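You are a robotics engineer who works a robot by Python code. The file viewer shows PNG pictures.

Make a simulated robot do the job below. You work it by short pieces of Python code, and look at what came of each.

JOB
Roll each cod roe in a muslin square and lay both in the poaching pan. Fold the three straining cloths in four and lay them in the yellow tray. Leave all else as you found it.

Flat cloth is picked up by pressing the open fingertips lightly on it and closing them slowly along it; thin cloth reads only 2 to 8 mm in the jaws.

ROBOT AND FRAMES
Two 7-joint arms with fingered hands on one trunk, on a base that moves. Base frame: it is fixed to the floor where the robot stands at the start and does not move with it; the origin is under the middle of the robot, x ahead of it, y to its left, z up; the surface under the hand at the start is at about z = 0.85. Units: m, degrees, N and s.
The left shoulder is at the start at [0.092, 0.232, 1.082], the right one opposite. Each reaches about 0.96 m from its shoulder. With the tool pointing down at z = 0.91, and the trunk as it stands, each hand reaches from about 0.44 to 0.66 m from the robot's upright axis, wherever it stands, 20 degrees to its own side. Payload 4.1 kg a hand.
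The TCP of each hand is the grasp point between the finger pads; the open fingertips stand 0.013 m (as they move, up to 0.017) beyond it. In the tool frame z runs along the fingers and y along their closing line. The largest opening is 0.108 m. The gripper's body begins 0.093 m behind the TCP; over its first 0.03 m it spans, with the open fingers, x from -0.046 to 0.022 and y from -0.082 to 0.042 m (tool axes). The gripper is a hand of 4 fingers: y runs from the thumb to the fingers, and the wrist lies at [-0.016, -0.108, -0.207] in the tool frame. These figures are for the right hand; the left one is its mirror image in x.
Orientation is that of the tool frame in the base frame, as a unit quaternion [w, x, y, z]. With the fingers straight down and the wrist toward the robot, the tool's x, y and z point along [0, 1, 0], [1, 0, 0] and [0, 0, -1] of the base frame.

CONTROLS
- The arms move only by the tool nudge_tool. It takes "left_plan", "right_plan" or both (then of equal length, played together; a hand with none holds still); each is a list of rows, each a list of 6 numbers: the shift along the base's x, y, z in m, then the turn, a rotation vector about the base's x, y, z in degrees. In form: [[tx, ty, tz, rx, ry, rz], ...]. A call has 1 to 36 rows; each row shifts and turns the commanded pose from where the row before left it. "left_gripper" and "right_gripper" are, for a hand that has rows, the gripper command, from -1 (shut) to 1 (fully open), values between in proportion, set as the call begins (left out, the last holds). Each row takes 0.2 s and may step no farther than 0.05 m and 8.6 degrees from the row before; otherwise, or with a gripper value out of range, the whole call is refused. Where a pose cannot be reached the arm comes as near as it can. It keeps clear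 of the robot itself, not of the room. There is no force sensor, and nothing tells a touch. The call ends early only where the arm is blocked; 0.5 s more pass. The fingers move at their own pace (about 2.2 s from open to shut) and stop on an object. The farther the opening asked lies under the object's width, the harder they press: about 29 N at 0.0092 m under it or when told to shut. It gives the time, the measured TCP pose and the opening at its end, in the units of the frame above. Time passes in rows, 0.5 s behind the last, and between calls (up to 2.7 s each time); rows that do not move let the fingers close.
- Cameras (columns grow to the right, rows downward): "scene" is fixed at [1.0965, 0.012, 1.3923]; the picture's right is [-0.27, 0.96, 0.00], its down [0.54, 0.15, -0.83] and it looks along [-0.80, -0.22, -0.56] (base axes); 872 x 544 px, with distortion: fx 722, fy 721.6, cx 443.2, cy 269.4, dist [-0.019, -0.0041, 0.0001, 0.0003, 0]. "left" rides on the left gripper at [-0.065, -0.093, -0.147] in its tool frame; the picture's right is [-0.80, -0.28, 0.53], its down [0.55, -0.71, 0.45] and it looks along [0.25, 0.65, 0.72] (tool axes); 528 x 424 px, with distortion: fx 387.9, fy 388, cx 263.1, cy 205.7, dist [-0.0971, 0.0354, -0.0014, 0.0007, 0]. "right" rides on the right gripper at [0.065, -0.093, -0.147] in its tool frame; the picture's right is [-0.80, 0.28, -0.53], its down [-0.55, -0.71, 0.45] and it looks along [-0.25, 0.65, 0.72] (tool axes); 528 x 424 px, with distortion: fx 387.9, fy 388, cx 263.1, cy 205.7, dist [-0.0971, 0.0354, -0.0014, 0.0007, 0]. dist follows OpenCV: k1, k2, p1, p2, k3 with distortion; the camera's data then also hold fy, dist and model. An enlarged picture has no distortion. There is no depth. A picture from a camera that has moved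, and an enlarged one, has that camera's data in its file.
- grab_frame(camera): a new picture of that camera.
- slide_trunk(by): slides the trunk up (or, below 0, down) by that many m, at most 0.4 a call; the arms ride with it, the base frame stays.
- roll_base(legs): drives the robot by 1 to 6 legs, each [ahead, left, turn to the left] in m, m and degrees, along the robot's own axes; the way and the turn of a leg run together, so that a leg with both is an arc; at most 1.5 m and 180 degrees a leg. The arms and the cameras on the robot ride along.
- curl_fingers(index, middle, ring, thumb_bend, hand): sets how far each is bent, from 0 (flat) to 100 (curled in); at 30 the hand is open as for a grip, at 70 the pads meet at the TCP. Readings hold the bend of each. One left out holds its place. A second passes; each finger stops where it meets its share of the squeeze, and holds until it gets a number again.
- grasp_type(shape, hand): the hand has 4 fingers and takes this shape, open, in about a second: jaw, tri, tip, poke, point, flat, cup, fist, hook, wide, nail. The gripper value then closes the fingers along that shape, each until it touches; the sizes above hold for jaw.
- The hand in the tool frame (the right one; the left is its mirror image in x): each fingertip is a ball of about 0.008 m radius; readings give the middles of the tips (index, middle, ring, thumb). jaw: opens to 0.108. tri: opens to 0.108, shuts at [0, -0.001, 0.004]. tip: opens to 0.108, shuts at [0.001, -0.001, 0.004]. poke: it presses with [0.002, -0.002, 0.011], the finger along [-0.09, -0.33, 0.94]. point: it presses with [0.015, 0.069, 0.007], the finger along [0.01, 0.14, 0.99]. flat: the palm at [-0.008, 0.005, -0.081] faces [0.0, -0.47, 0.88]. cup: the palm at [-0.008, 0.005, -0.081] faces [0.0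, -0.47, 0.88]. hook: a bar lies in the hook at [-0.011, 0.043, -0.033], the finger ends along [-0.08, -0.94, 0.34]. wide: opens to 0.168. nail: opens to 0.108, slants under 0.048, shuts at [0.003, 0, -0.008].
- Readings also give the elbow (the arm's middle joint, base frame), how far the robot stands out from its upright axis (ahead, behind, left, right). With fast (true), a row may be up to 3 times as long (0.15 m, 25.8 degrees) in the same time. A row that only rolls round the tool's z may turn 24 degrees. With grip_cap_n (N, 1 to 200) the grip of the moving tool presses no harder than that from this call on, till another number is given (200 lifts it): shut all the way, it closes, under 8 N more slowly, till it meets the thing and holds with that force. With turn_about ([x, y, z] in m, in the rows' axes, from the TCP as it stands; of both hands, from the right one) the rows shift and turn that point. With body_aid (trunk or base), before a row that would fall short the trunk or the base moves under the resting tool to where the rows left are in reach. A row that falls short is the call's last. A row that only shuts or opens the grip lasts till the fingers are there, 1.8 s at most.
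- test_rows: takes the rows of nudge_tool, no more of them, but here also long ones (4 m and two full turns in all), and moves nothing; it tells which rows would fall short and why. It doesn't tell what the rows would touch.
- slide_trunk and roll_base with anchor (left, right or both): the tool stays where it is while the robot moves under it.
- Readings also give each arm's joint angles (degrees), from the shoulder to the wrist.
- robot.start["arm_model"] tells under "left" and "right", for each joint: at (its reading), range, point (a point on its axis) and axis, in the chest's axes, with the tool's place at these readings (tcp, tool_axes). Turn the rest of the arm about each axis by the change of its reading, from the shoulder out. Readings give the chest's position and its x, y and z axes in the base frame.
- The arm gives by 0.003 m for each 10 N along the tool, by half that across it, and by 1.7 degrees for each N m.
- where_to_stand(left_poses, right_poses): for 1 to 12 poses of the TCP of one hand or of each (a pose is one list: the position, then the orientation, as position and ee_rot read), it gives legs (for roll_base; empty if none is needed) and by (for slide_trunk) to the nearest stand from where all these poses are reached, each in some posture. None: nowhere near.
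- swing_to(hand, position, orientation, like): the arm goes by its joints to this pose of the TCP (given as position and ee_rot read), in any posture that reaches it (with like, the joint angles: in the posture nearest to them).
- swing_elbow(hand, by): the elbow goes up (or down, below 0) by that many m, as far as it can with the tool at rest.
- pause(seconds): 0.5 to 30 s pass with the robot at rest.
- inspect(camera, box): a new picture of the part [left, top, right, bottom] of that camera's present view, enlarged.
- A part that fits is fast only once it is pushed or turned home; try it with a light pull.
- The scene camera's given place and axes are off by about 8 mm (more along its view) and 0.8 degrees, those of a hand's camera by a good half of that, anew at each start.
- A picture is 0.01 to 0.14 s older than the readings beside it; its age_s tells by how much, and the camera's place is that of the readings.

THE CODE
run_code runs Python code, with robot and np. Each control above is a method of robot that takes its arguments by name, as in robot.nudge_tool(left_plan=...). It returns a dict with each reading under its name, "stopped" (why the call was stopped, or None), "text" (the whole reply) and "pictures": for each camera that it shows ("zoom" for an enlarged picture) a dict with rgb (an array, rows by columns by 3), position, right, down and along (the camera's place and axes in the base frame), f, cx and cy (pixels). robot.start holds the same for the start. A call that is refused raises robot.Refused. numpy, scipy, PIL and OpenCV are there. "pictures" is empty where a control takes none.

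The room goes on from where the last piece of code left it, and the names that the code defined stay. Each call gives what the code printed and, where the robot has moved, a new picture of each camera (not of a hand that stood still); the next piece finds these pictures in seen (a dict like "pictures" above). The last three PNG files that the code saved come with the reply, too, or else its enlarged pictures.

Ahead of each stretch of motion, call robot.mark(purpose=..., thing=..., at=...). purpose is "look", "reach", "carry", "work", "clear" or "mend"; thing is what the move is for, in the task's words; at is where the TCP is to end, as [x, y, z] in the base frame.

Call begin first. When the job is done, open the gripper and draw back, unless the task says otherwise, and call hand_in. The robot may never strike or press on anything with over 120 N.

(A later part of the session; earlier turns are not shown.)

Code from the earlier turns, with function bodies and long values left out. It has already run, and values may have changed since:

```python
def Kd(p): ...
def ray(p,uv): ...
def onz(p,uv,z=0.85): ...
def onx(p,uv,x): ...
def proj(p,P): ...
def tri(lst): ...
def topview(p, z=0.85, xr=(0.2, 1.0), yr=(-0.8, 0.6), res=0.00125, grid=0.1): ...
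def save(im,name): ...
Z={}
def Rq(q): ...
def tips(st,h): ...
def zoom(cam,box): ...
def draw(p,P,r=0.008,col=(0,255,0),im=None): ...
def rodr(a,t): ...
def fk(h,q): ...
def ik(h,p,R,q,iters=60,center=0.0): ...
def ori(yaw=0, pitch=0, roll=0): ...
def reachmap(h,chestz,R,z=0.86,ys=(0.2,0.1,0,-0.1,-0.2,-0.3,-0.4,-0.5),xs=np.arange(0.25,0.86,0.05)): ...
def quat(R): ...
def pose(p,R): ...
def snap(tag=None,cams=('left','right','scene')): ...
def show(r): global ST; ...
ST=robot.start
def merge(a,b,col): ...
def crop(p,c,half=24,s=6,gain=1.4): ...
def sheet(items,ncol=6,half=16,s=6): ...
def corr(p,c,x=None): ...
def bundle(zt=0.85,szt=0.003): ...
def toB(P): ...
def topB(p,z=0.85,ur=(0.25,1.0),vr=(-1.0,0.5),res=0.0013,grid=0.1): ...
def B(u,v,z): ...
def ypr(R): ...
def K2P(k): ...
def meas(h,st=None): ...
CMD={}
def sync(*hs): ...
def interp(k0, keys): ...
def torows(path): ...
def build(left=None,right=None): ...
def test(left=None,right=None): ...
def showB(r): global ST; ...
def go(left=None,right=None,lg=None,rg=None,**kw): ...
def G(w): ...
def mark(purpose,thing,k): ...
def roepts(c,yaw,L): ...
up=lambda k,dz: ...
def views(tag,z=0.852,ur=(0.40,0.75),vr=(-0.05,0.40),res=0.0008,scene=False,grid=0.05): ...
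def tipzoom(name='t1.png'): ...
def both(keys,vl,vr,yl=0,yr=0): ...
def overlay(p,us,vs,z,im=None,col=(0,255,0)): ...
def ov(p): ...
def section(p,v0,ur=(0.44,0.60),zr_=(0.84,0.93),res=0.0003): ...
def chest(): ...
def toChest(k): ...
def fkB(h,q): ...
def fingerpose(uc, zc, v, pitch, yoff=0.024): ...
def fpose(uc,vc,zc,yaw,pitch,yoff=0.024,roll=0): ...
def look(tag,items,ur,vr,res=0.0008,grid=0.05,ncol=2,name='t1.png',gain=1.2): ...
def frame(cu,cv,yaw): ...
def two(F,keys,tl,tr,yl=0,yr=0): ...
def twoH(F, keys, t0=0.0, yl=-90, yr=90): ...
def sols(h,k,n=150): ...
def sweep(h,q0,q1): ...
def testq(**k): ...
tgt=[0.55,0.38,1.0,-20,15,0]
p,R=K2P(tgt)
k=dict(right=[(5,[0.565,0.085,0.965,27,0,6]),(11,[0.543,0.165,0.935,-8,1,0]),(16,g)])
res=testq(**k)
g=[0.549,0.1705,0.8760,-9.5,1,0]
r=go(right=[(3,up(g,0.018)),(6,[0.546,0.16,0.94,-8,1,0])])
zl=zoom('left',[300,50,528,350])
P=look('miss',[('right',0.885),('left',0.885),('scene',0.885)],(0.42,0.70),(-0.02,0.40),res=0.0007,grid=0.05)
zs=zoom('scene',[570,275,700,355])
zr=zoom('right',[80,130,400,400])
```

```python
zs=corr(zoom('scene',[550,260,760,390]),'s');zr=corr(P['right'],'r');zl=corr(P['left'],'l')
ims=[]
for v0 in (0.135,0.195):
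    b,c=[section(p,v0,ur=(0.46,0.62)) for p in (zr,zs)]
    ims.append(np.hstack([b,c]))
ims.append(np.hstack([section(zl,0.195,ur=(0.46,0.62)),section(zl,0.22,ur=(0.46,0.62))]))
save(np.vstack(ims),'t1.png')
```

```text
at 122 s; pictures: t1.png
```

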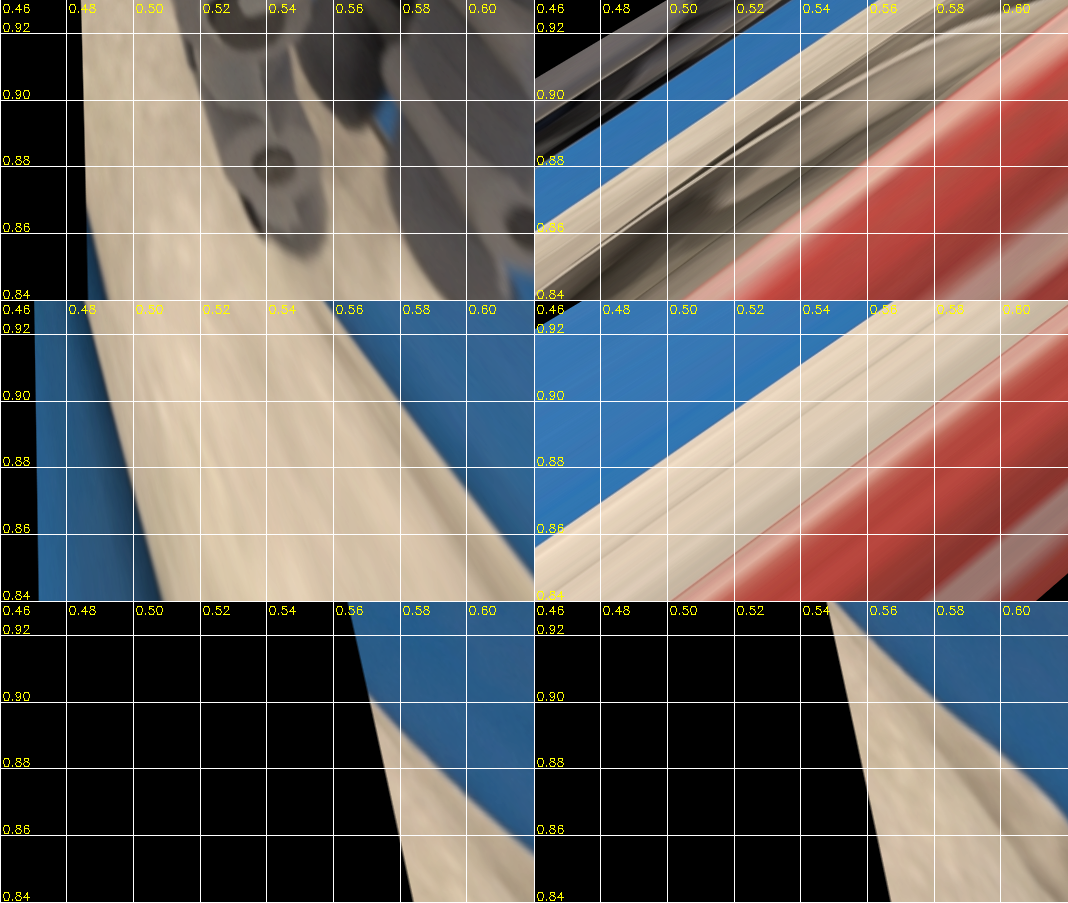

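```python
g=[0.5375,0.170,0.866,-9,0,0]
mark('mend','cod roe in muslin',g)
fp=lambda u,v,z:fpose(u,v,z,-9,0,yoff=0.056)
r=go(right=[(6,fp(0.515,0.151,0.917))],rg=G(0.096))
print(r['right_gripper_width'])
r=go(right=[(3,fp(0.545,0.149,0.9075)),(5,fp(0.566,0.149,0.898)),(7,fp(0.581,0.153,0.882)),(10,g)])
zs=zoom('scene',[550,260,760,390]);save(zs['rgb'],'t1.png')
```

```text
t 123.8 stopped None chest z 1.3333
  left [0.5484 0.3817 1.    ] [-20.1  15.2   0.2] err mm [-1.6  1.7  0. ] w 0.0314 bend [59.0, 59.0, 59.0, 58.0] q [50.8, 92.5, -94.2, 113.8, -35.5, -15.0, 123.4]
  right [0.4577 0.162  0.9231] [-8.9  0.3 -0. ] err mm [-2.   2.2  2.1] w 0.0964 bend [34.0, 34.0, 34.0, 35.0] q [89.6, 2.3, -111.6, 107.5, 47.4, -85.5, 146.3]
  >> right joints allow a turn about the tool's z of: [50.0, -240.0]
0.0964
t 126.3 stopped None chest z 1.333
  left [0.5484 0.3817 1.0001] [-20.1  15.1   0.1] err mm [-1.6  1.7  0.1] w 0.0314 bend [59.0, 59.0, 59.0, 58.0] q [50.9, 92.6, -94.3, 113.9, -35.4, -15.0, 123.3]
  right [0.5356 0.1718 0.8668] [-8.9  0.1 -0.1] err mm [-1.9  1.8  0.8] w 0.0972 bend [35.0, 34.0, 34.0, 34.0] q [85.0, 0.0, -115.7, 89.2, 45.5, -73.9, 137.3]
  >> right joints allow a turn about the tool's z of: [70.0, -160.0]
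at 126 s; pictures: scene, right, t1.png
```

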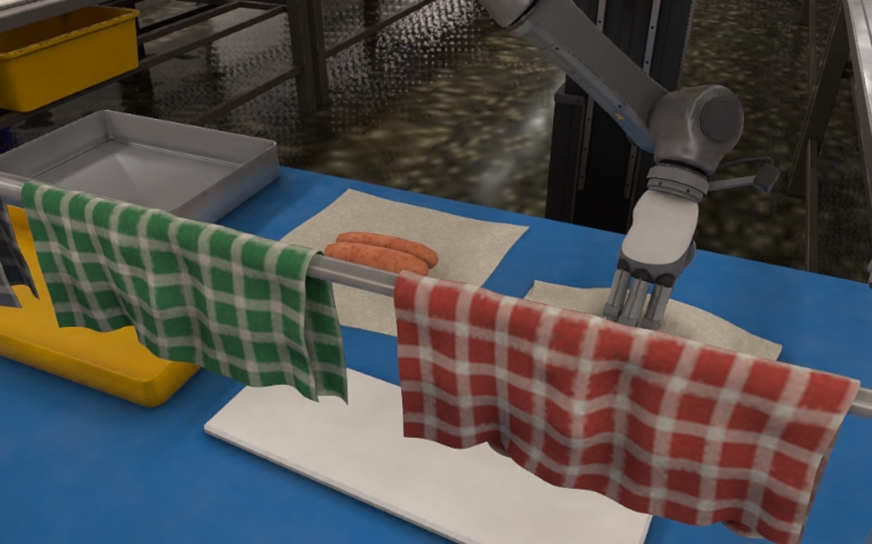

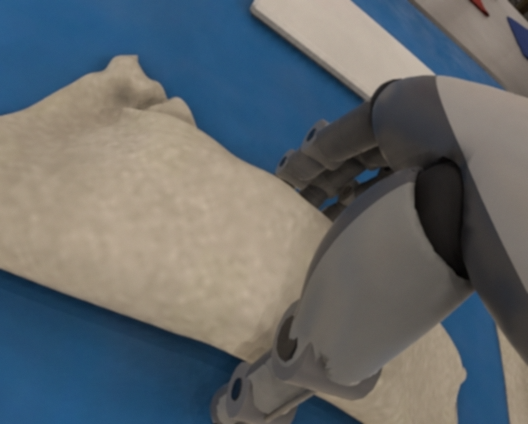

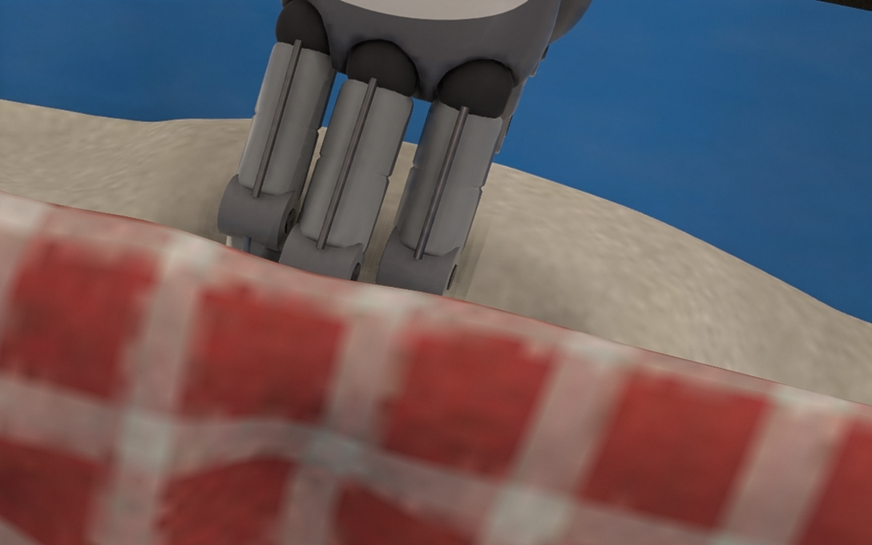

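```python
mark('reach','cod roe in muslin',g)
r=go(right=[(1,g)],rg=-1,grip_cap_n=11)
r=go(right=[(2,g)])
print(toB(tips(r,'right')))
zl=zoom('left',[300,50,528,350]);save(zl['rgb'],'t2.png')
```

```text
t 127.8 stopped None chest z 1.333
  left [0.5487 0.3815 1.    ] [-20.1  15.1   0.1] err mm [-1.3  1.5  0. ] w 0.0314 bend [59.0, 59.0, 59.0, 58.0] q [50.9, 92.6, -94.3, 113.8, -35.4, -15.0, 123.3]
  right [0.5359 0.1716 0.8667] [-8.9  0.3 -0. ] err mm [-1.6  1.6  0.7] w 0.067 bend [47.0, 47.0, 47.0, 43.0] q [85.0, 0.1, -115.7, 89.3, 45.4, -73.9, 137.4]
  >> right joints allow a turn about the tool's z of: [70.0, -160.0]
t 128.7 stopped None chest z 1.333
  left [0.5486 0.3816 1.    ] [-20.1  15.1   0.1] err mm [-1.4  1.6  0. ] w 0.0314 bend [59.0, 59.0, 59.0, 58.0] q [50.9, 92.6, -94.3, 113.9, -35.4, -15.0, 123.3]
  right [0.5356 0.1718 0.8668] [-8.9  0.1 -0.1] err mm [-1.9  1.8  0.8] w 0.0664 bend [52.0, 52.0, 51.0, 39.0] q [85.0, 0.1, -115.7, 89.3, 45.4, -73.9, 137.4]
  >> right joints allow a turn about the tool's z of: [70.0, -160.0]
[[0.5683 0.176  0.8621]
 [0.5668 0.1566 0.8627]
 [0.5645 0.1391 0.8658]
 [0.4821 0.1739 0.8644]]
at 129 s; pictures: scene, right, t2.png
```

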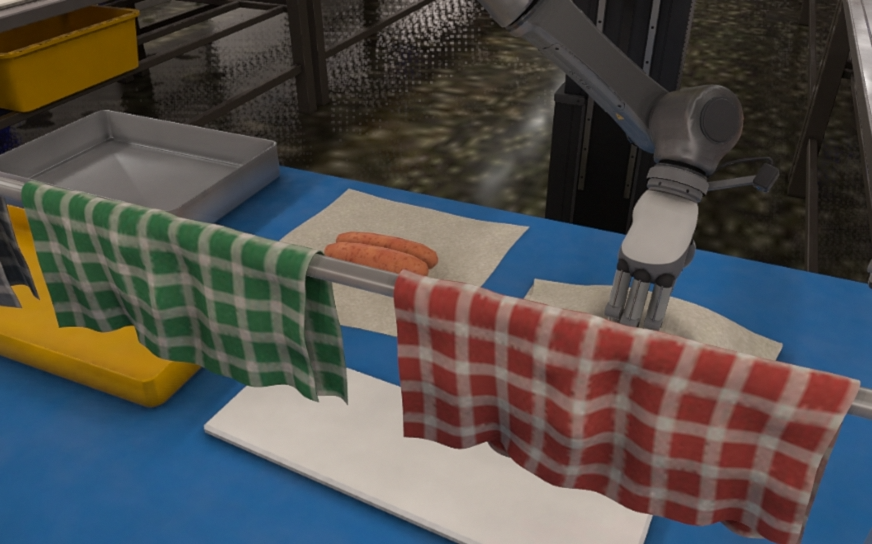

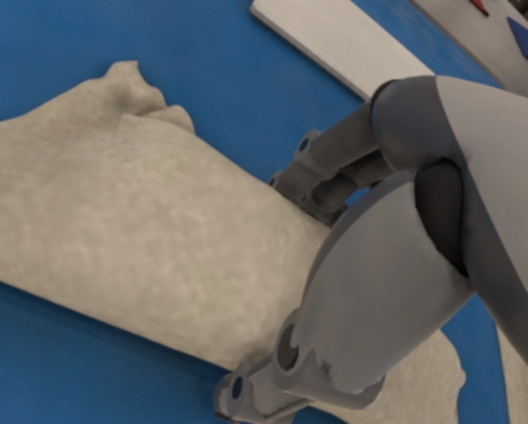

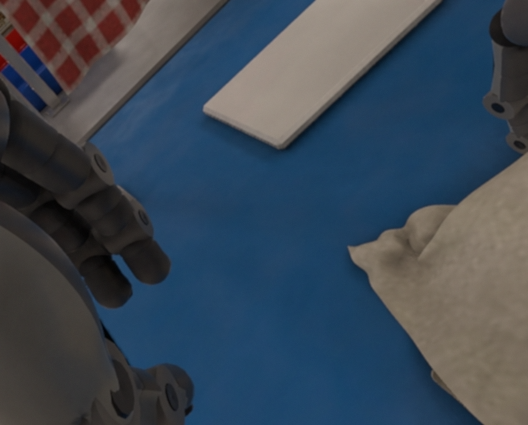

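```python
r=go(right=[(4,g)],rg=G(0.060),grip_cap_n=14)
print(toB(tips(r,'right')))
```

```text
t 130.4 stopped None chest z 1.333
  left [0.5486 0.3815 1.    ] [-20.1  15.1   0.1] err mm [-1.4  1.5  0. ] w 0.0314 bend [59.0, 59.0, 59.0, 58.0] q [50.9, 92.6, -94.3, 113.9, -35.4, -15.0, 123.3]
  right [0.5356 0.1717 0.8666] [-8.9  0.1 -0.1] err mm [-1.9  1.7  0.6] w 0.0653 bend [52.0, 52.0, 51.0, 41.0] q [85.0, 0.1, -115.7, 89.2, 45.4, -73.9, 137.4]
  >> right joints allow a turn about the tool's z of: [70.0, -160.0]
[[0.5683 0.1759 0.8628]
 [0.5668 0.1565 0.8625]
 [0.5651 0.1396 0.8664]
 [0.4847 0.1735 0.8647]]
at 130 s; pictures: scene
```

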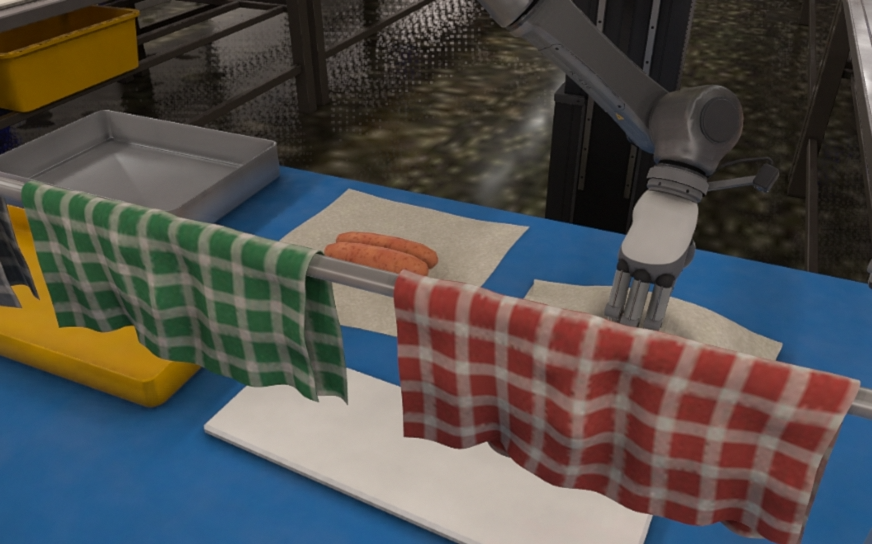

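```python
mark('carry','cod roe in muslin',[0.527,-0.635,0.87])
r=go(right=[(3,up(g,0.012)),(6,up(g,0.035))])
zs=zoom('scene',[500,200,830,400]);save(zs['rgb'],'t1.png')
zl=zoom('left',[300,50,528,350]);save(zl['rgb'],'t2.png')
```

```text
t 132.1 stopped None chest z 1.3338
  left [0.5487 0.3815 1.0002] [-20.1  15.2   0.2] err mm [-1.3  1.5  0.2] w 0.0314 bend [59.0, 59.0, 59.0, 58.0] q [50.7, 92.5, -94.2, 113.8, -35.5, -15.0, 123.4]
  right [0.5363 0.1709 0.9023] [-8.9  0.3 -0. ] err mm [-1.2  0.9  1.3] w 0.0652 bend [52.0, 51.0, 50.0, 41.0] q [88.3, 2.2, -113.1, 93.7, 47.4, -75.9, 137.1]
  >> right joints allow a turn about the tool's z of: [80.0, -170.0]
at 132 s; pictures: scene, right, t1.png, t2.png
```

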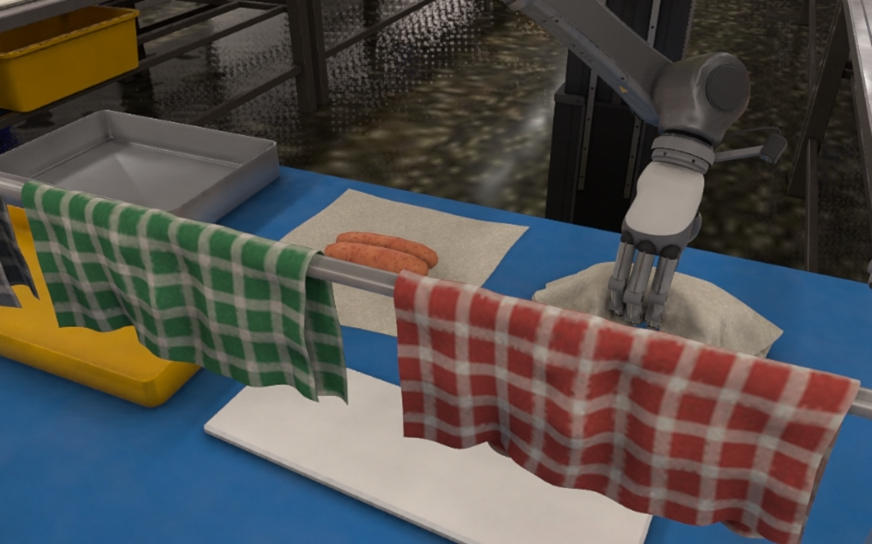

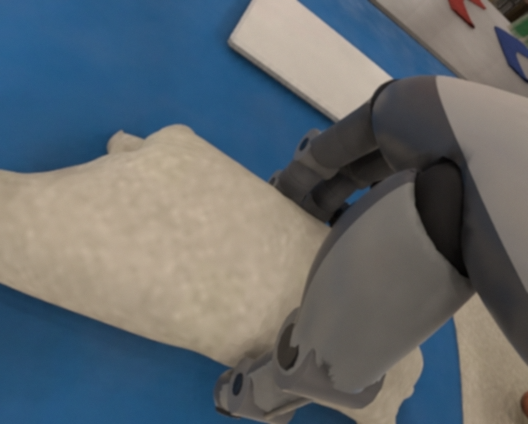

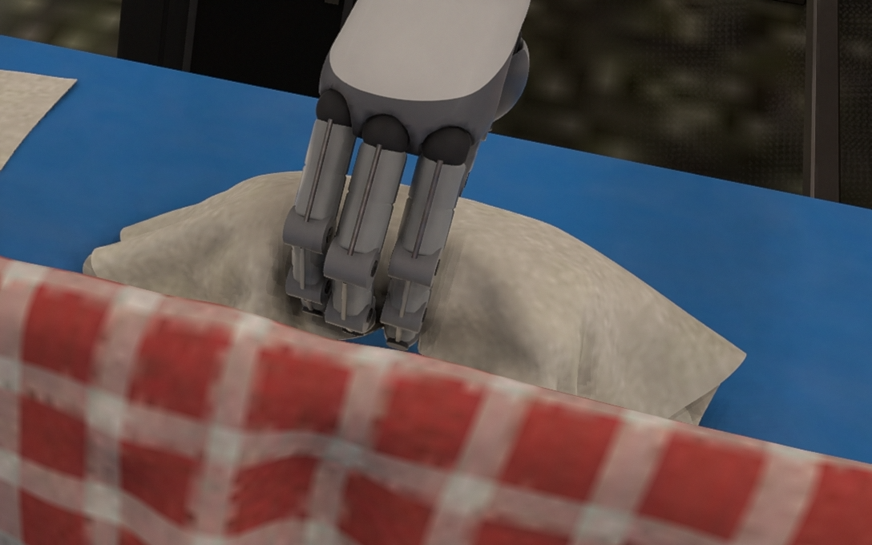

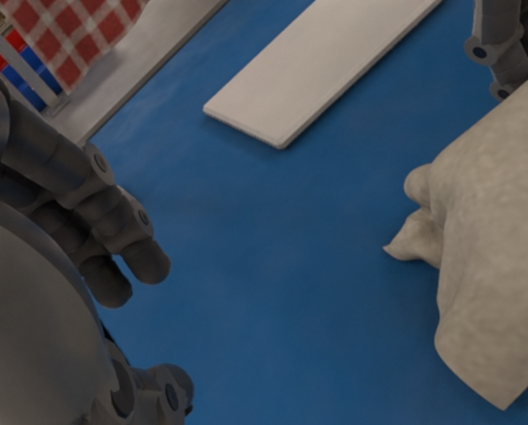

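```python
zp=corr(Z['pan'],'s');print('pan rim',toB(onz(zp,[(518,362),(830,160),(315,64),(0,197),(0,246)],0.911)))
abv=[0.505,-0.632,0.955,0,0,0]
dl=[0.528,-0.062,0.89,-10,0,0]
k=dict(right=[(5,[0.53,0.10,0.965,-7,0,0]),(13,[0.515,-0.21,0.985,-3,0,0]),(21,[0.503,-0.53,0.985,0,0,0]),(26,abv)],
       left=[(6,[0.55,0.37,1.0,-20,14,0]),(18,[0.535,0.03,0.96,-12,4,0]),(26,dl)])
res=testq(**k);print(res)
if res.startswith('every'):
    r=go(**k,lg=G(0.038))
    P=look('pan1',[('right',0.911),('scene',0.911)],(0.30,0.66),(-0.88,-0.40),res=0.0008,grid=0.05)
```

```text
pan rim [[ 0.5869 -0.4583  0.911 ]
 [ 0.341  -0.4543  0.911 ]
 [ 0.343  -0.8137  0.911 ]
 [ 0.5511 -0.825   0.911 ]
 [ 0.5928 -0.7755  0.911 ]]
every row is in reach
t 138.7 stopped None chest z 1.334
  left [ 0.5289 -0.0629  0.8885] [-9.9  0.1  0.1] err mm [ 0.9 -0.9 -1.5] w 0.0374 bend [56.0, 56.0, 56.0, 56.0] q [72.8, 23.7, -108.4, 109.5, 22.1, -73.5, 116.1]
  right [ 0.503  -0.6309  0.956 ] [-0.2  0.2 -0.2] err mm [-2.   1.1  1. ] w 0.0647 bend [52.0, 52.0, 51.0, 41.0] q [36.8, 99.0, -88.1, 93.1, -4.1, 2.0, 104.4]
  >> left joints allow a turn about the tool's z of: [270.0, -80.0] | right joints allow a turn about the tool's z of: [190.0, -340.0]
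at 139 s; pictures: scene, right, left, t1.png
```

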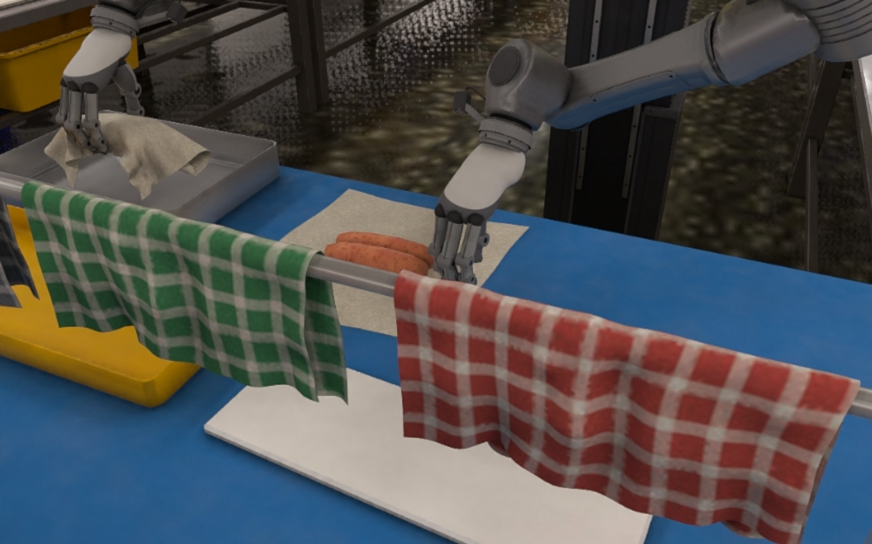

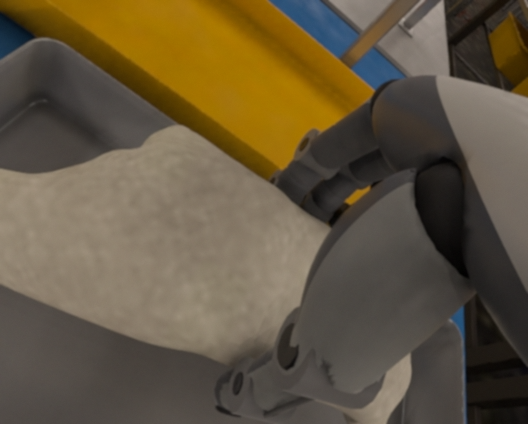

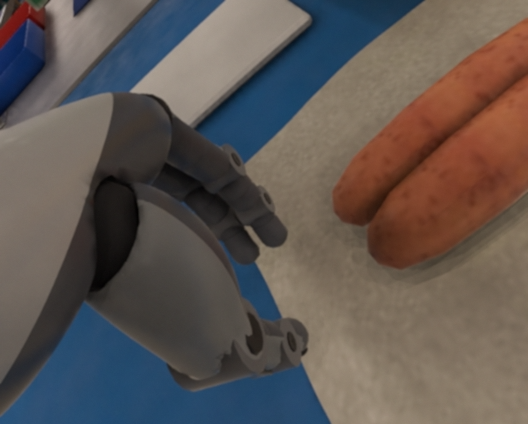

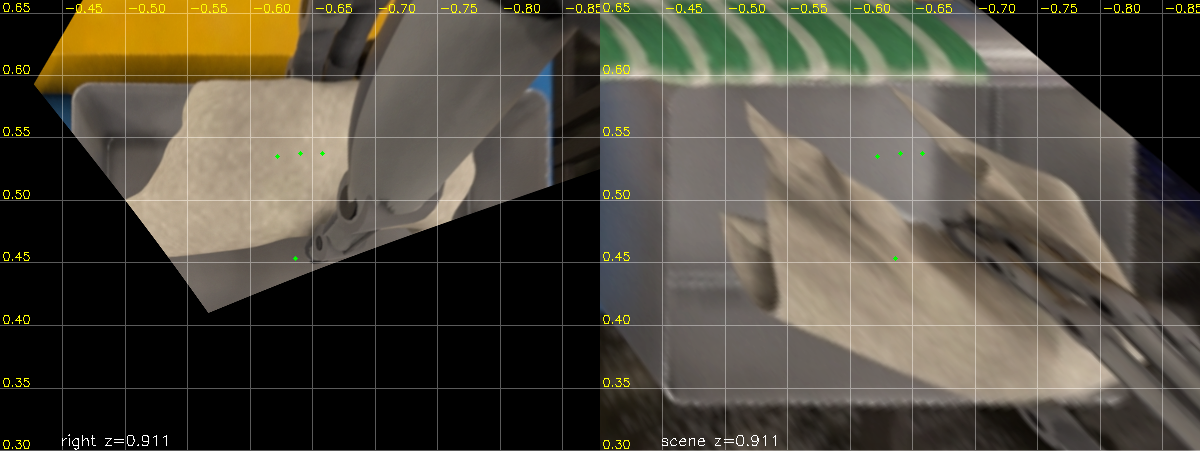

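```python
pl=[0.517,-0.638,0.870,0,0,0]
mark('carry','cod roe in muslin',pl)
d0=[0.528,-0.062,0.8615,-10,0,0];d1=[0.525,0.035,0.8615,-10,0,0]
k=dict(right=[(4,[0.478,-0.637,0.925,0,0,0]),(8,[0.493,-0.638,0.89,0,0,0]),(11,[0.513,-0.638,0.875,0,0,0]),(13,pl)],left=[(3,up(d0,0.006)),(5,d0),(13,d1)])
res=testq(**k);print(res)
if res.startswith('every'):
    r=go(**k)
    zs=zoom('scene',[0,60,290,240]);save(zs['rgb'],'t2.png')
    P=look('drag',[('left',0.852),('scene',0.852)],(0.30,0.70),(-0.35,0.15),res=0.0008,grid=0.05)
```

```text
every row is in reach
t 141.8 stopped None chest z 1.3338
  left [0.5248 0.0341 0.8641] [-9.9  0.1  0.1] err mm [-0.2 -0.9  2.6] w 0.0386 bend [56.0, 55.0, 56.0, 56.0] q [68.8, 35.6, -113.3, 114.2, 12.3, -67.9, 116.9]
  right [ 0.5161 -0.6355  0.8707] [-0.2  0.2  0. ] err mm [-0.9  2.5  0.7] w 0.0644 bend [52.0, 52.0, 51.0, 41.0] q [23.4, 86.9, -75.1, 81.9, -1.6, 1.9, 97.0]
  >> left joints allow a turn about the tool's z of: [360.0, -90.0] | right joints allow a turn about the tool's z of: [190.0, -80.0]
at 142 s; pictures: scene, right, left, t2.png, t1.png
```

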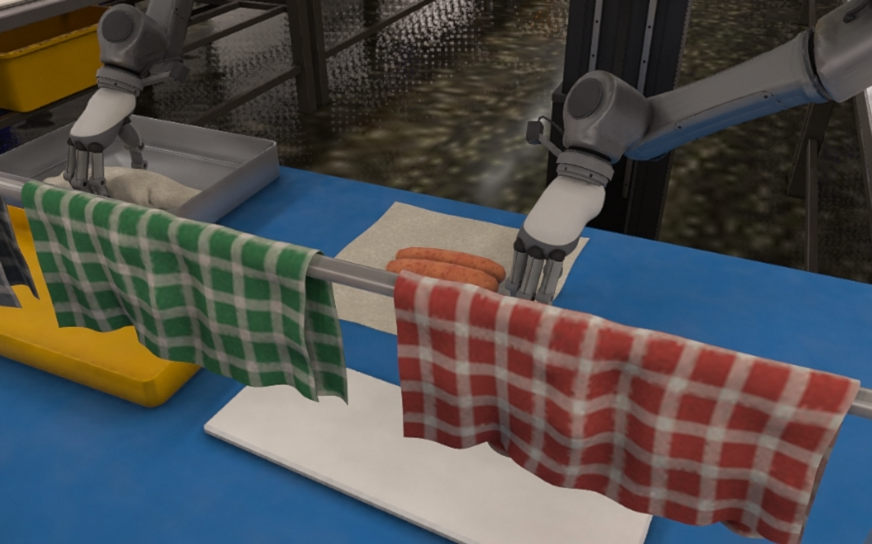

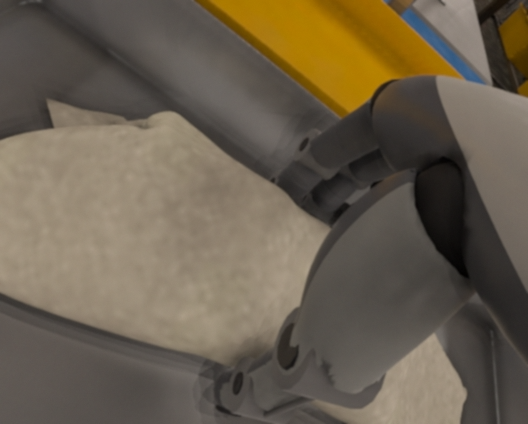

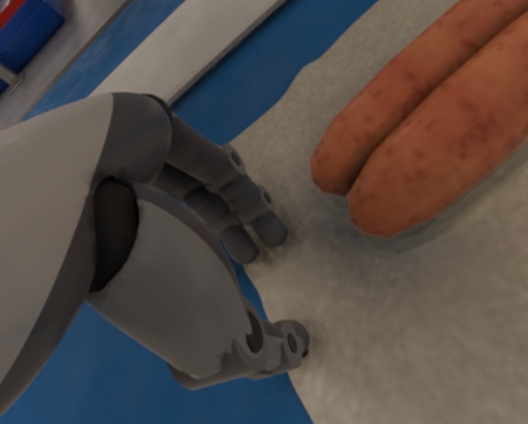

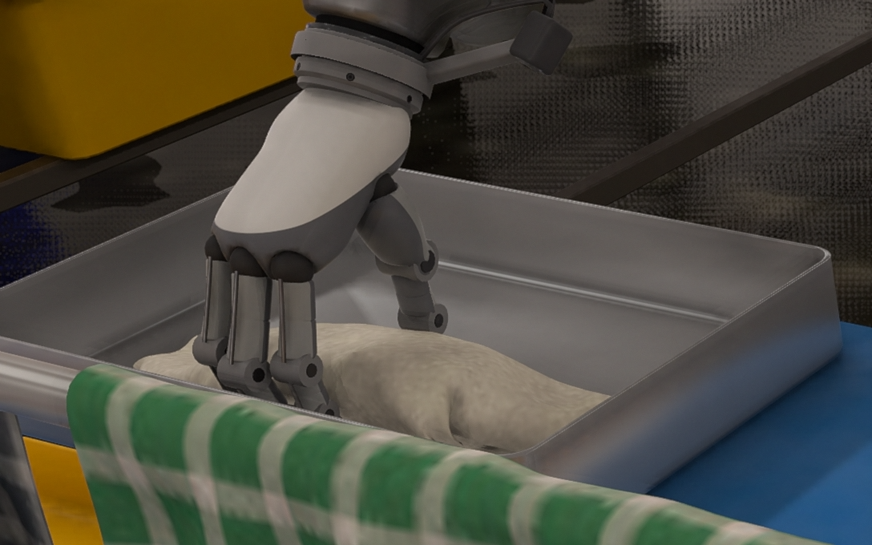

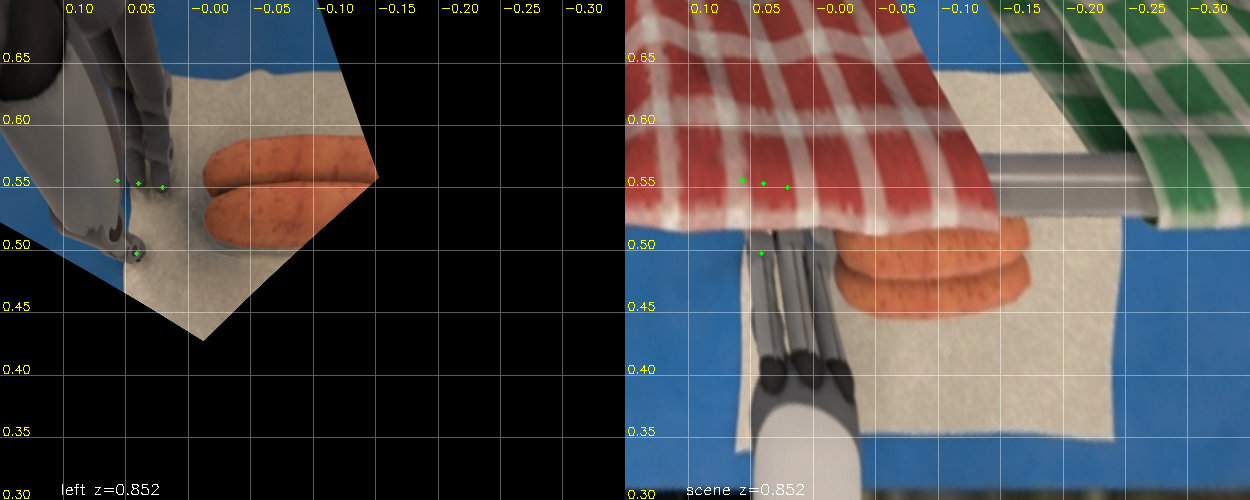

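```python
mark('clear','cod roe in muslin',[0.51,-0.638,0.95])
r=go(right=[(3,[0.510,-0.638,0.870,0,0,0]),(7,[0.508,-0.632,0.945,0,0,0])],left=[(3,[0.527,0.035,0.89,-14,0,0]),(7,[0.56,0.03,0.93,-36,0,0])],rg=G(0.09))
zs=zoom('scene',[0,90,290,270]);save(zs['rgb'],'t2.png')
zr=snap('pan1b')['right'];save(zr['rgb'],'t3.png')
F2=frame(0.541,-0.092,0)
aL=F2(0.088,0.106,0.885,0,-92);aR=F2(0.090,-0.112,0.885,0,92)
mark('reach','muslin square',aR)
k=dict(left=[(10,F2(0.08,0.112,0.92,0,-85)),(18,aL)],right=[(7,[0.55,-0.44,0.975,38,0,0]),(13,[0.615,-0.235,0.945,78,0,0]),(18,aR)])
res=testq(**k);print(res)
if res.startswith('every'):
    r=go(**k,rg=G(0.038))
    P=look('farH',[('left',0.852),('right',0.852)],(0.48,0.72),(-0.30,0.12),res=0.0007,grid=0.05)
```

```text
t 144.7 stopped None chest z 1.3338
  left [0.5607 0.03   0.9302] [-35.9   0.2  -0.1] err mm [ 0.7 -0.   0.2] w 0.0376 bend [56.0, 56.0, 56.0, 56.0] q [79.7, 43.2, -115.6, 114.5, 14.0, -42.2, 97.2]
  right [ 0.5079 -0.6318  0.9479] [-0.2  0.2 -0.2] err mm [-0.1  0.2  2.9] w 0.0919 bend [36.0, 36.0, 37.0, 36.0] q [35.2, 97.5, -86.7, 92.2, -0.9, 1.5, 101.0]
  >> left joints allow a turn about the tool's z of: [350.0, -110.0] | right joints allow a turn about the tool's z of: [190.0, -340.0]
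every row is in reach
t 148.9 stopped None chest z 1.3331
  left [0.6291 0.0129 0.8831] [-91.8  -0.1  -0.1] err mm [ 0.1 -1.1 -1.9] w 0.0376 bend [56.0, 56.0, 56.0, 56.0] q [86.8, 28.4, -132.9, 74.7, 16.0, 24.3, 63.8]
  right [ 0.628  -0.2023  0.8862] [91.8  0.2  0. ] err mm [-3.   1.7  1.2] w 0.0391 bend [56.0, 56.0, 56.0, 55.0] q [66.0, 50.9, -101.3, 67.2, -32.3, 44.1, 80.7]
  >> left joints allow a turn about the tool's z of: [60.0, -200.0] | right joints allow a turn about the tool's z of: [180.0, -360.0]
at 149 s; pictures: scene, right, left, t2.png, t3.png, t1.png
```

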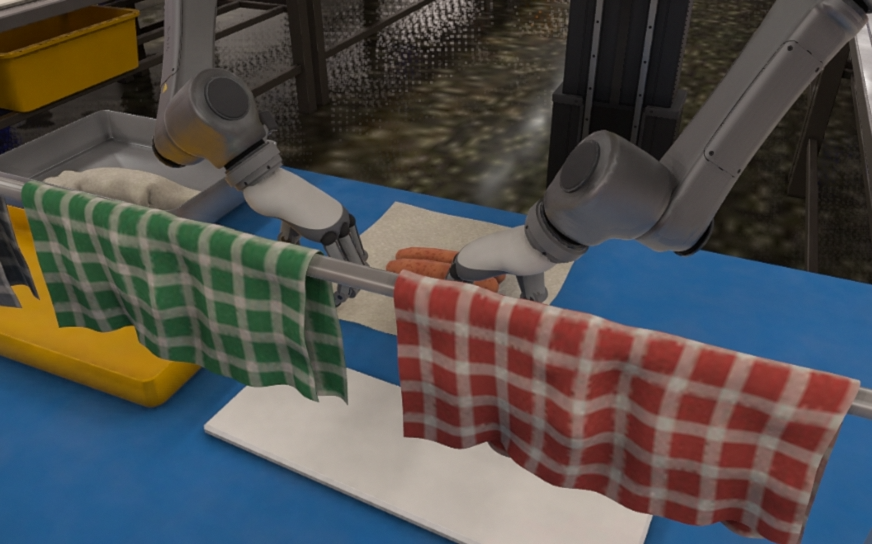

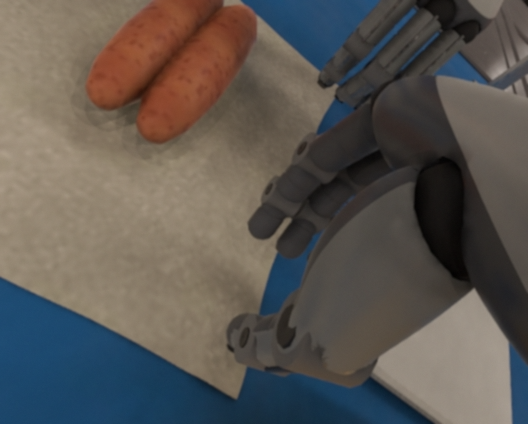

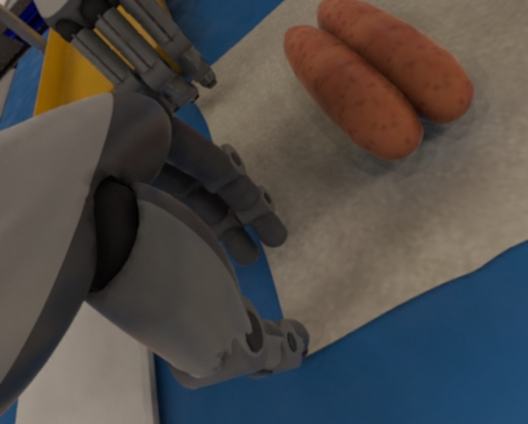

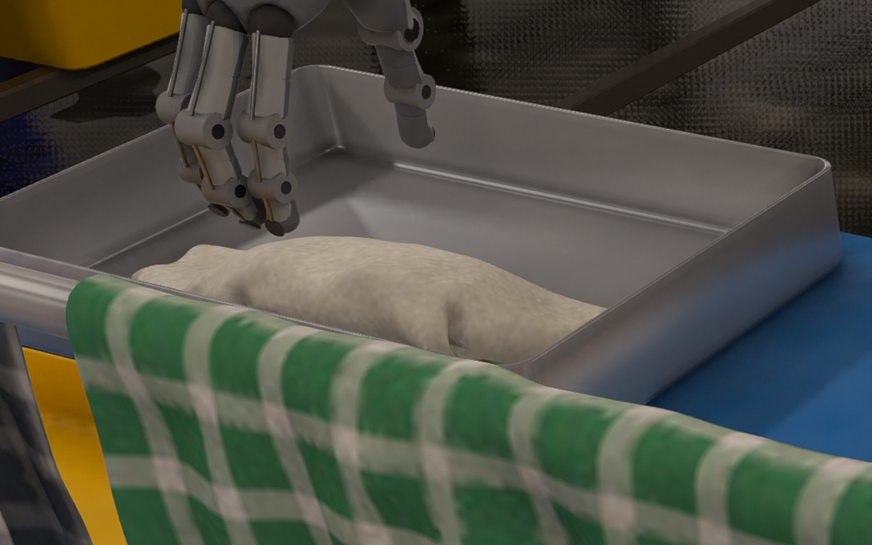

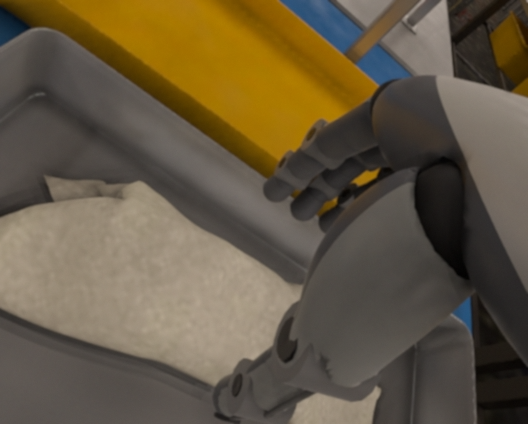

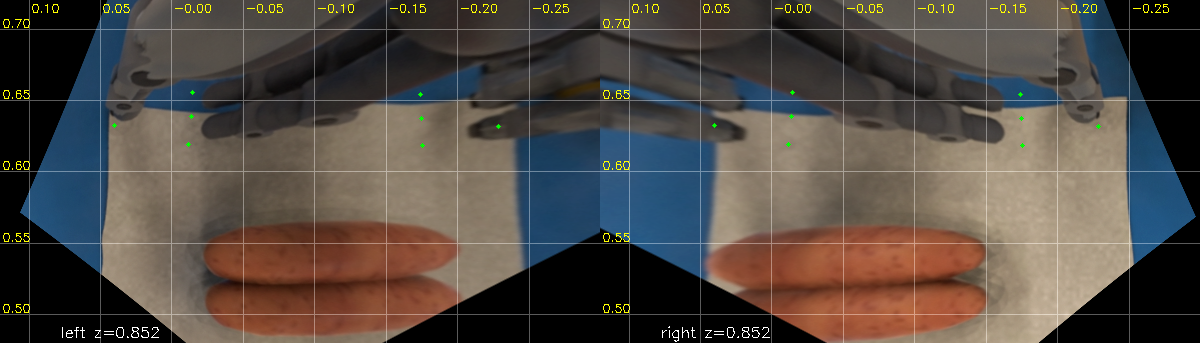

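```python
pL=F2(0.088,0.101,0.862,0,-92);pR=F2(0.095,-0.118,0.860,0,92)
cL=F2(0.088,0.083,0.862,0,-92);cR=F2(0.095,-0.100,0.860,0,92)
lL=F2(0.078,0.083,0.885,0,-92,6);lR=F2(0.084,-0.100,0.883,0,92,-6)
arc=dict(left=[(4,F2(0.03,0.084,0.922,0,-90,28)),(7,F2(-0.008,0.084,0.917,0,-90,46)),(10,F2(-0.028,0.083,0.902,0,-90,55))],
         right=[(4,F2(0.033,-0.101,0.921,0,90,-28)),(7,F2(-0.008,-0.101,0.916,0,90,-46)),(10,F2(-0.03,-0.10,0.901,0,90,-55))])
res=testq(left=[(5,pL),(9,cL),(12,lL)]+[(a+12,b) for a,b in arc['left']],right=[(5,pR),(9,cR),(12,lR)]+[(a+12,b) for a,b in arc['right']]);print(res)
if res.startswith('every'):
    mark('reach','muslin square',pR)
    r=go(left=[(3,up(pL,0.007)),(5,pL)],right=[(3,up(pR,0.007)),(5,pR)])
    mark('work','muslin square',lR)
    r=go(left=[(1,pL),(6,cL),(8,cL),(11,lL)],right=[(1,pR),(6,cR),(8,cR),(11,lR)],lg=-1,rg=-1,grip_cap_n=15)
    tipzoom()
```

```text
every row is in reach
t 150.4 stopped None chest z 1.3326
  left [0.6286 0.0093 0.8626] [-91.8  -0.1  -0.1] err mm [-0.4  0.3  0.6] w 0.0379 bend [56.0, 56.0, 56.0, 56.0] q [84.3, 26.6, -132.6, 71.6, 16.3, 24.5, 63.0]
  right [ 0.6339 -0.2078  0.8634] [92.4  0.1  0. ] err mm [-2.1  2.2  3.4] w 0.0391 bend [56.0, 56.0, 56.0, 55.0] q [63.7, 48.4, -100.7, 62.0, -31.1, 45.9, 77.2]
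  >> left joints allow a turn about the tool's z of: [50.0, -210.0] | right joints allow a turn about the tool's z of: [190.0, -360.0]
t 153.8 stopped None chest z 1.3332
  left [ 0.619  -0.0097  0.8848] [-92.   -0.3   6. ] err mm [-0.  -0.7 -0.2] w 0.0 bend [68.0, 71.0, 72.0, 70.0] q [85.7, 29.8, -128.0, 81.5, 12.8, 12.7, 61.2]
  right [ 0.6235 -0.1901  0.8845] [92.2  0.4 -5.7] err mm [-1.5  1.9  1.5] w 0.0 bend [70.0, 71.0, 72.0, 70.0] q [64.9, 52.8, -100.1, 73.7, -35.5, 36.0, 80.1]
  >> left joints allow a turn about the tool's z of: [360.0, -190.0] | right joints allow a turn about the tool's z of: [190.0, -270.0]
at 154 s; pictures: scene, right, left, t1.png
```

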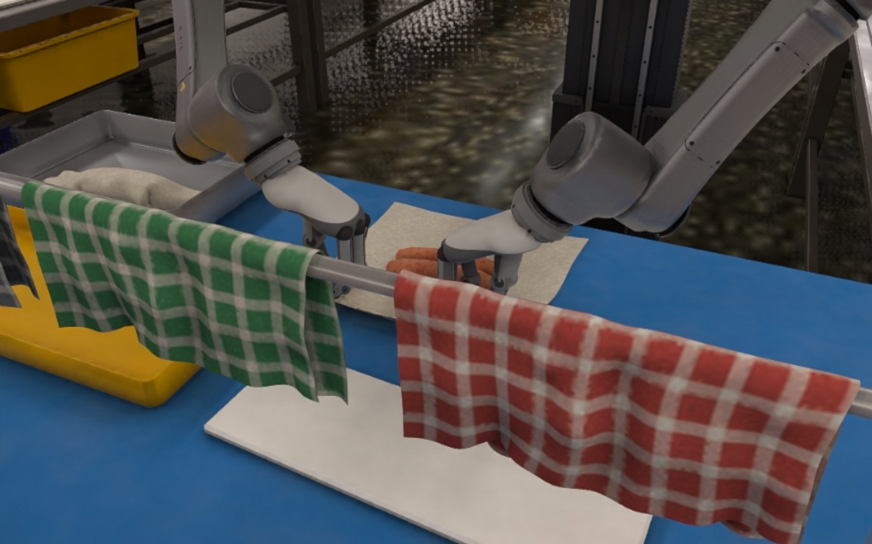

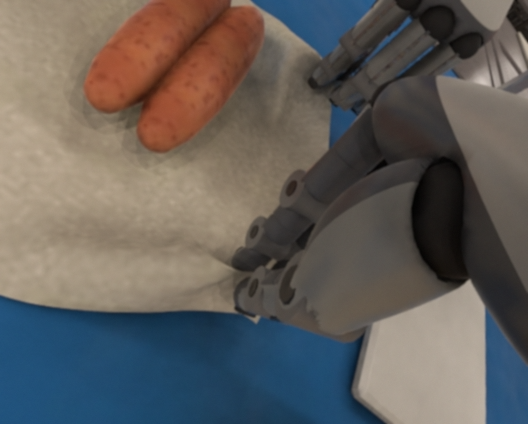

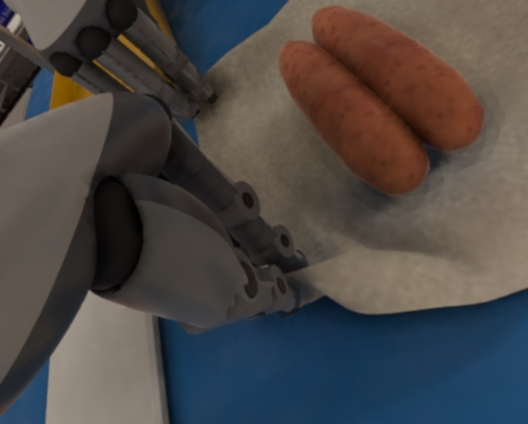

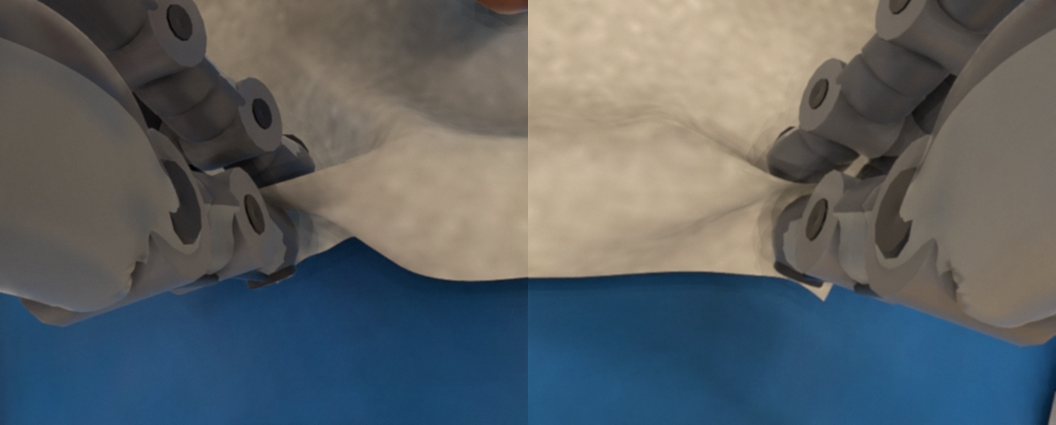

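```python
mark('work','muslin square',F2(-0.03,-0.10,0.901))
r=go(**arc)
zs=zoom('scene',[300,170,600,350]);save(zs['rgb'],'t1.png')
a=zoom('left',[130,0,528,424]);b=zoom('right',[0,0,398,424]);save(np.clip(np.hstack([a['rgb'],b['rgb']])*1.3,0,255).astype(np.uint8),'t2.png')
```

```text
t 157.1 stopped None chest z 1.3327
  left [ 0.5122 -0.0092  0.9008] [-89.8   0.   54.9] err mm [-0.8 -0.2 -1.2] w 0.0 bend [69.0, 71.0, 72.0, 70.0] q [63.4, 36.1, -118.1, 111.5, -34.9, -56.7, 51.2]
  right [ 0.509  -0.1898  0.9027] [ 90.4   0.2 -55. ] err mm [-2.   2.2  1.7] w 0.0 bend [70.0, 71.0, 72.0, 70.0] q [55.0, 65.7, -113.1, 111.4, -67.1, -35.7, 70.5]
  >> left joints allow a turn about the tool's z of: [100.0, -170.0] | right joints allow a turn about the tool's z of: [240.0, -200.0]
at 158 s; pictures: scene, right, left, t1.png, t2.png
```

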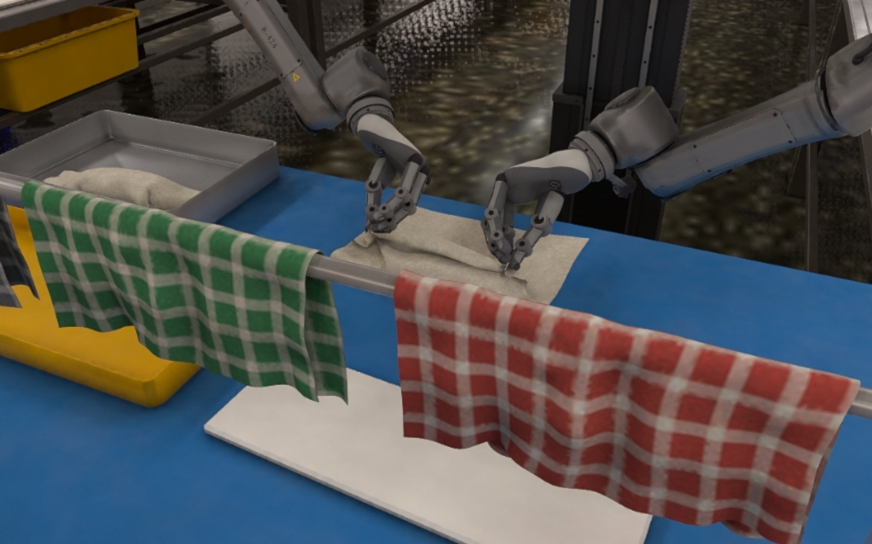

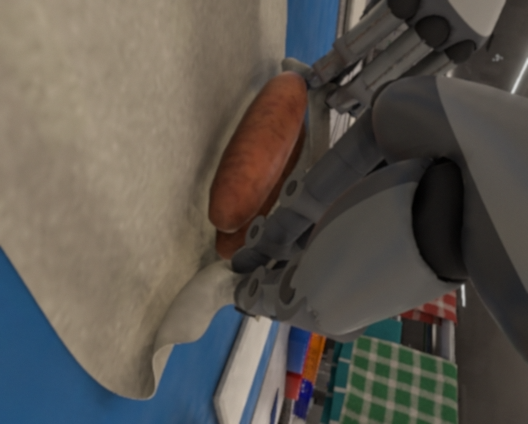

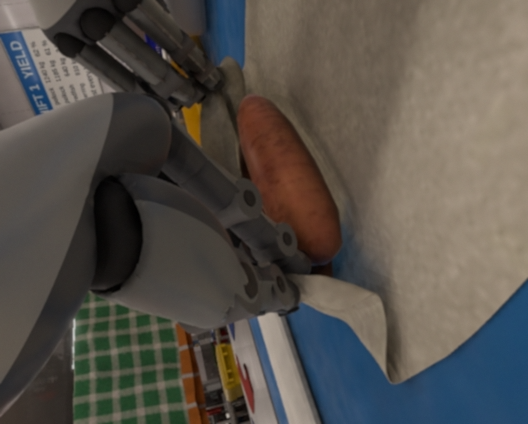

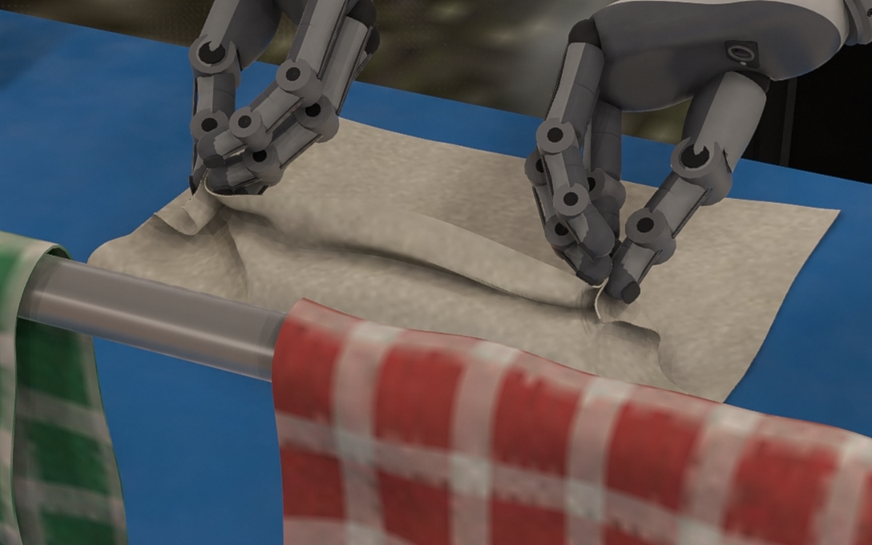

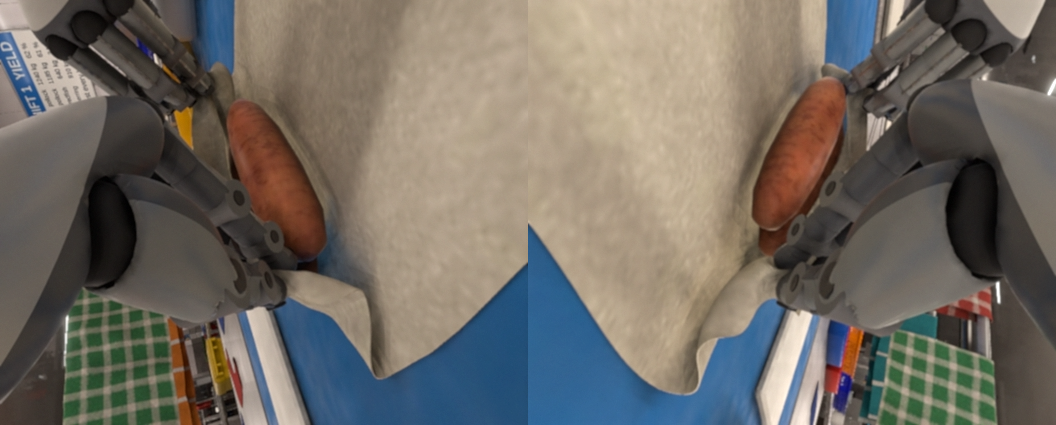

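```python
k=dict(left=[(4,F2(-0.045,0.086,0.889,0,-90,63))],right=[(4,F2(-0.045,-0.103,0.887,0,90,-63))])
res=testq(**k);print(res)
r=go(**k)
zs=zoom('scene',[300,170,600,350]);save(zs['rgb'],'t1.png')
```

```text
every row is in reach
t 159.2 stopped None chest z 1.3327
  left [ 0.4957 -0.007   0.8893] [-89.9   0.2  62.8] err mm [-0.3 -1.   0.3] w 0.0 bend [68.0, 71.0, 72.0, 70.0] q [58.8, 33.7, -120.1, 108.4, -44.0, -63.9, 50.0]
  right [ 0.4936 -0.1935  0.8882] [ 90.4  -0.1 -63. ] err mm [-2.4  1.5  1.2] w 0.0 bend [70.0, 71.0, 72.0, 70.0] q [49.1, 63.4, -112.5, 108.7, -74.2, -44.3, 67.9]
  >> left joints allow a turn about the tool's z of: [100.0, -180.0] | right joints allow a turn about the tool's z of: [230.0, -180.0]
at 159 s; pictures: scene, right, left, t1.png
```

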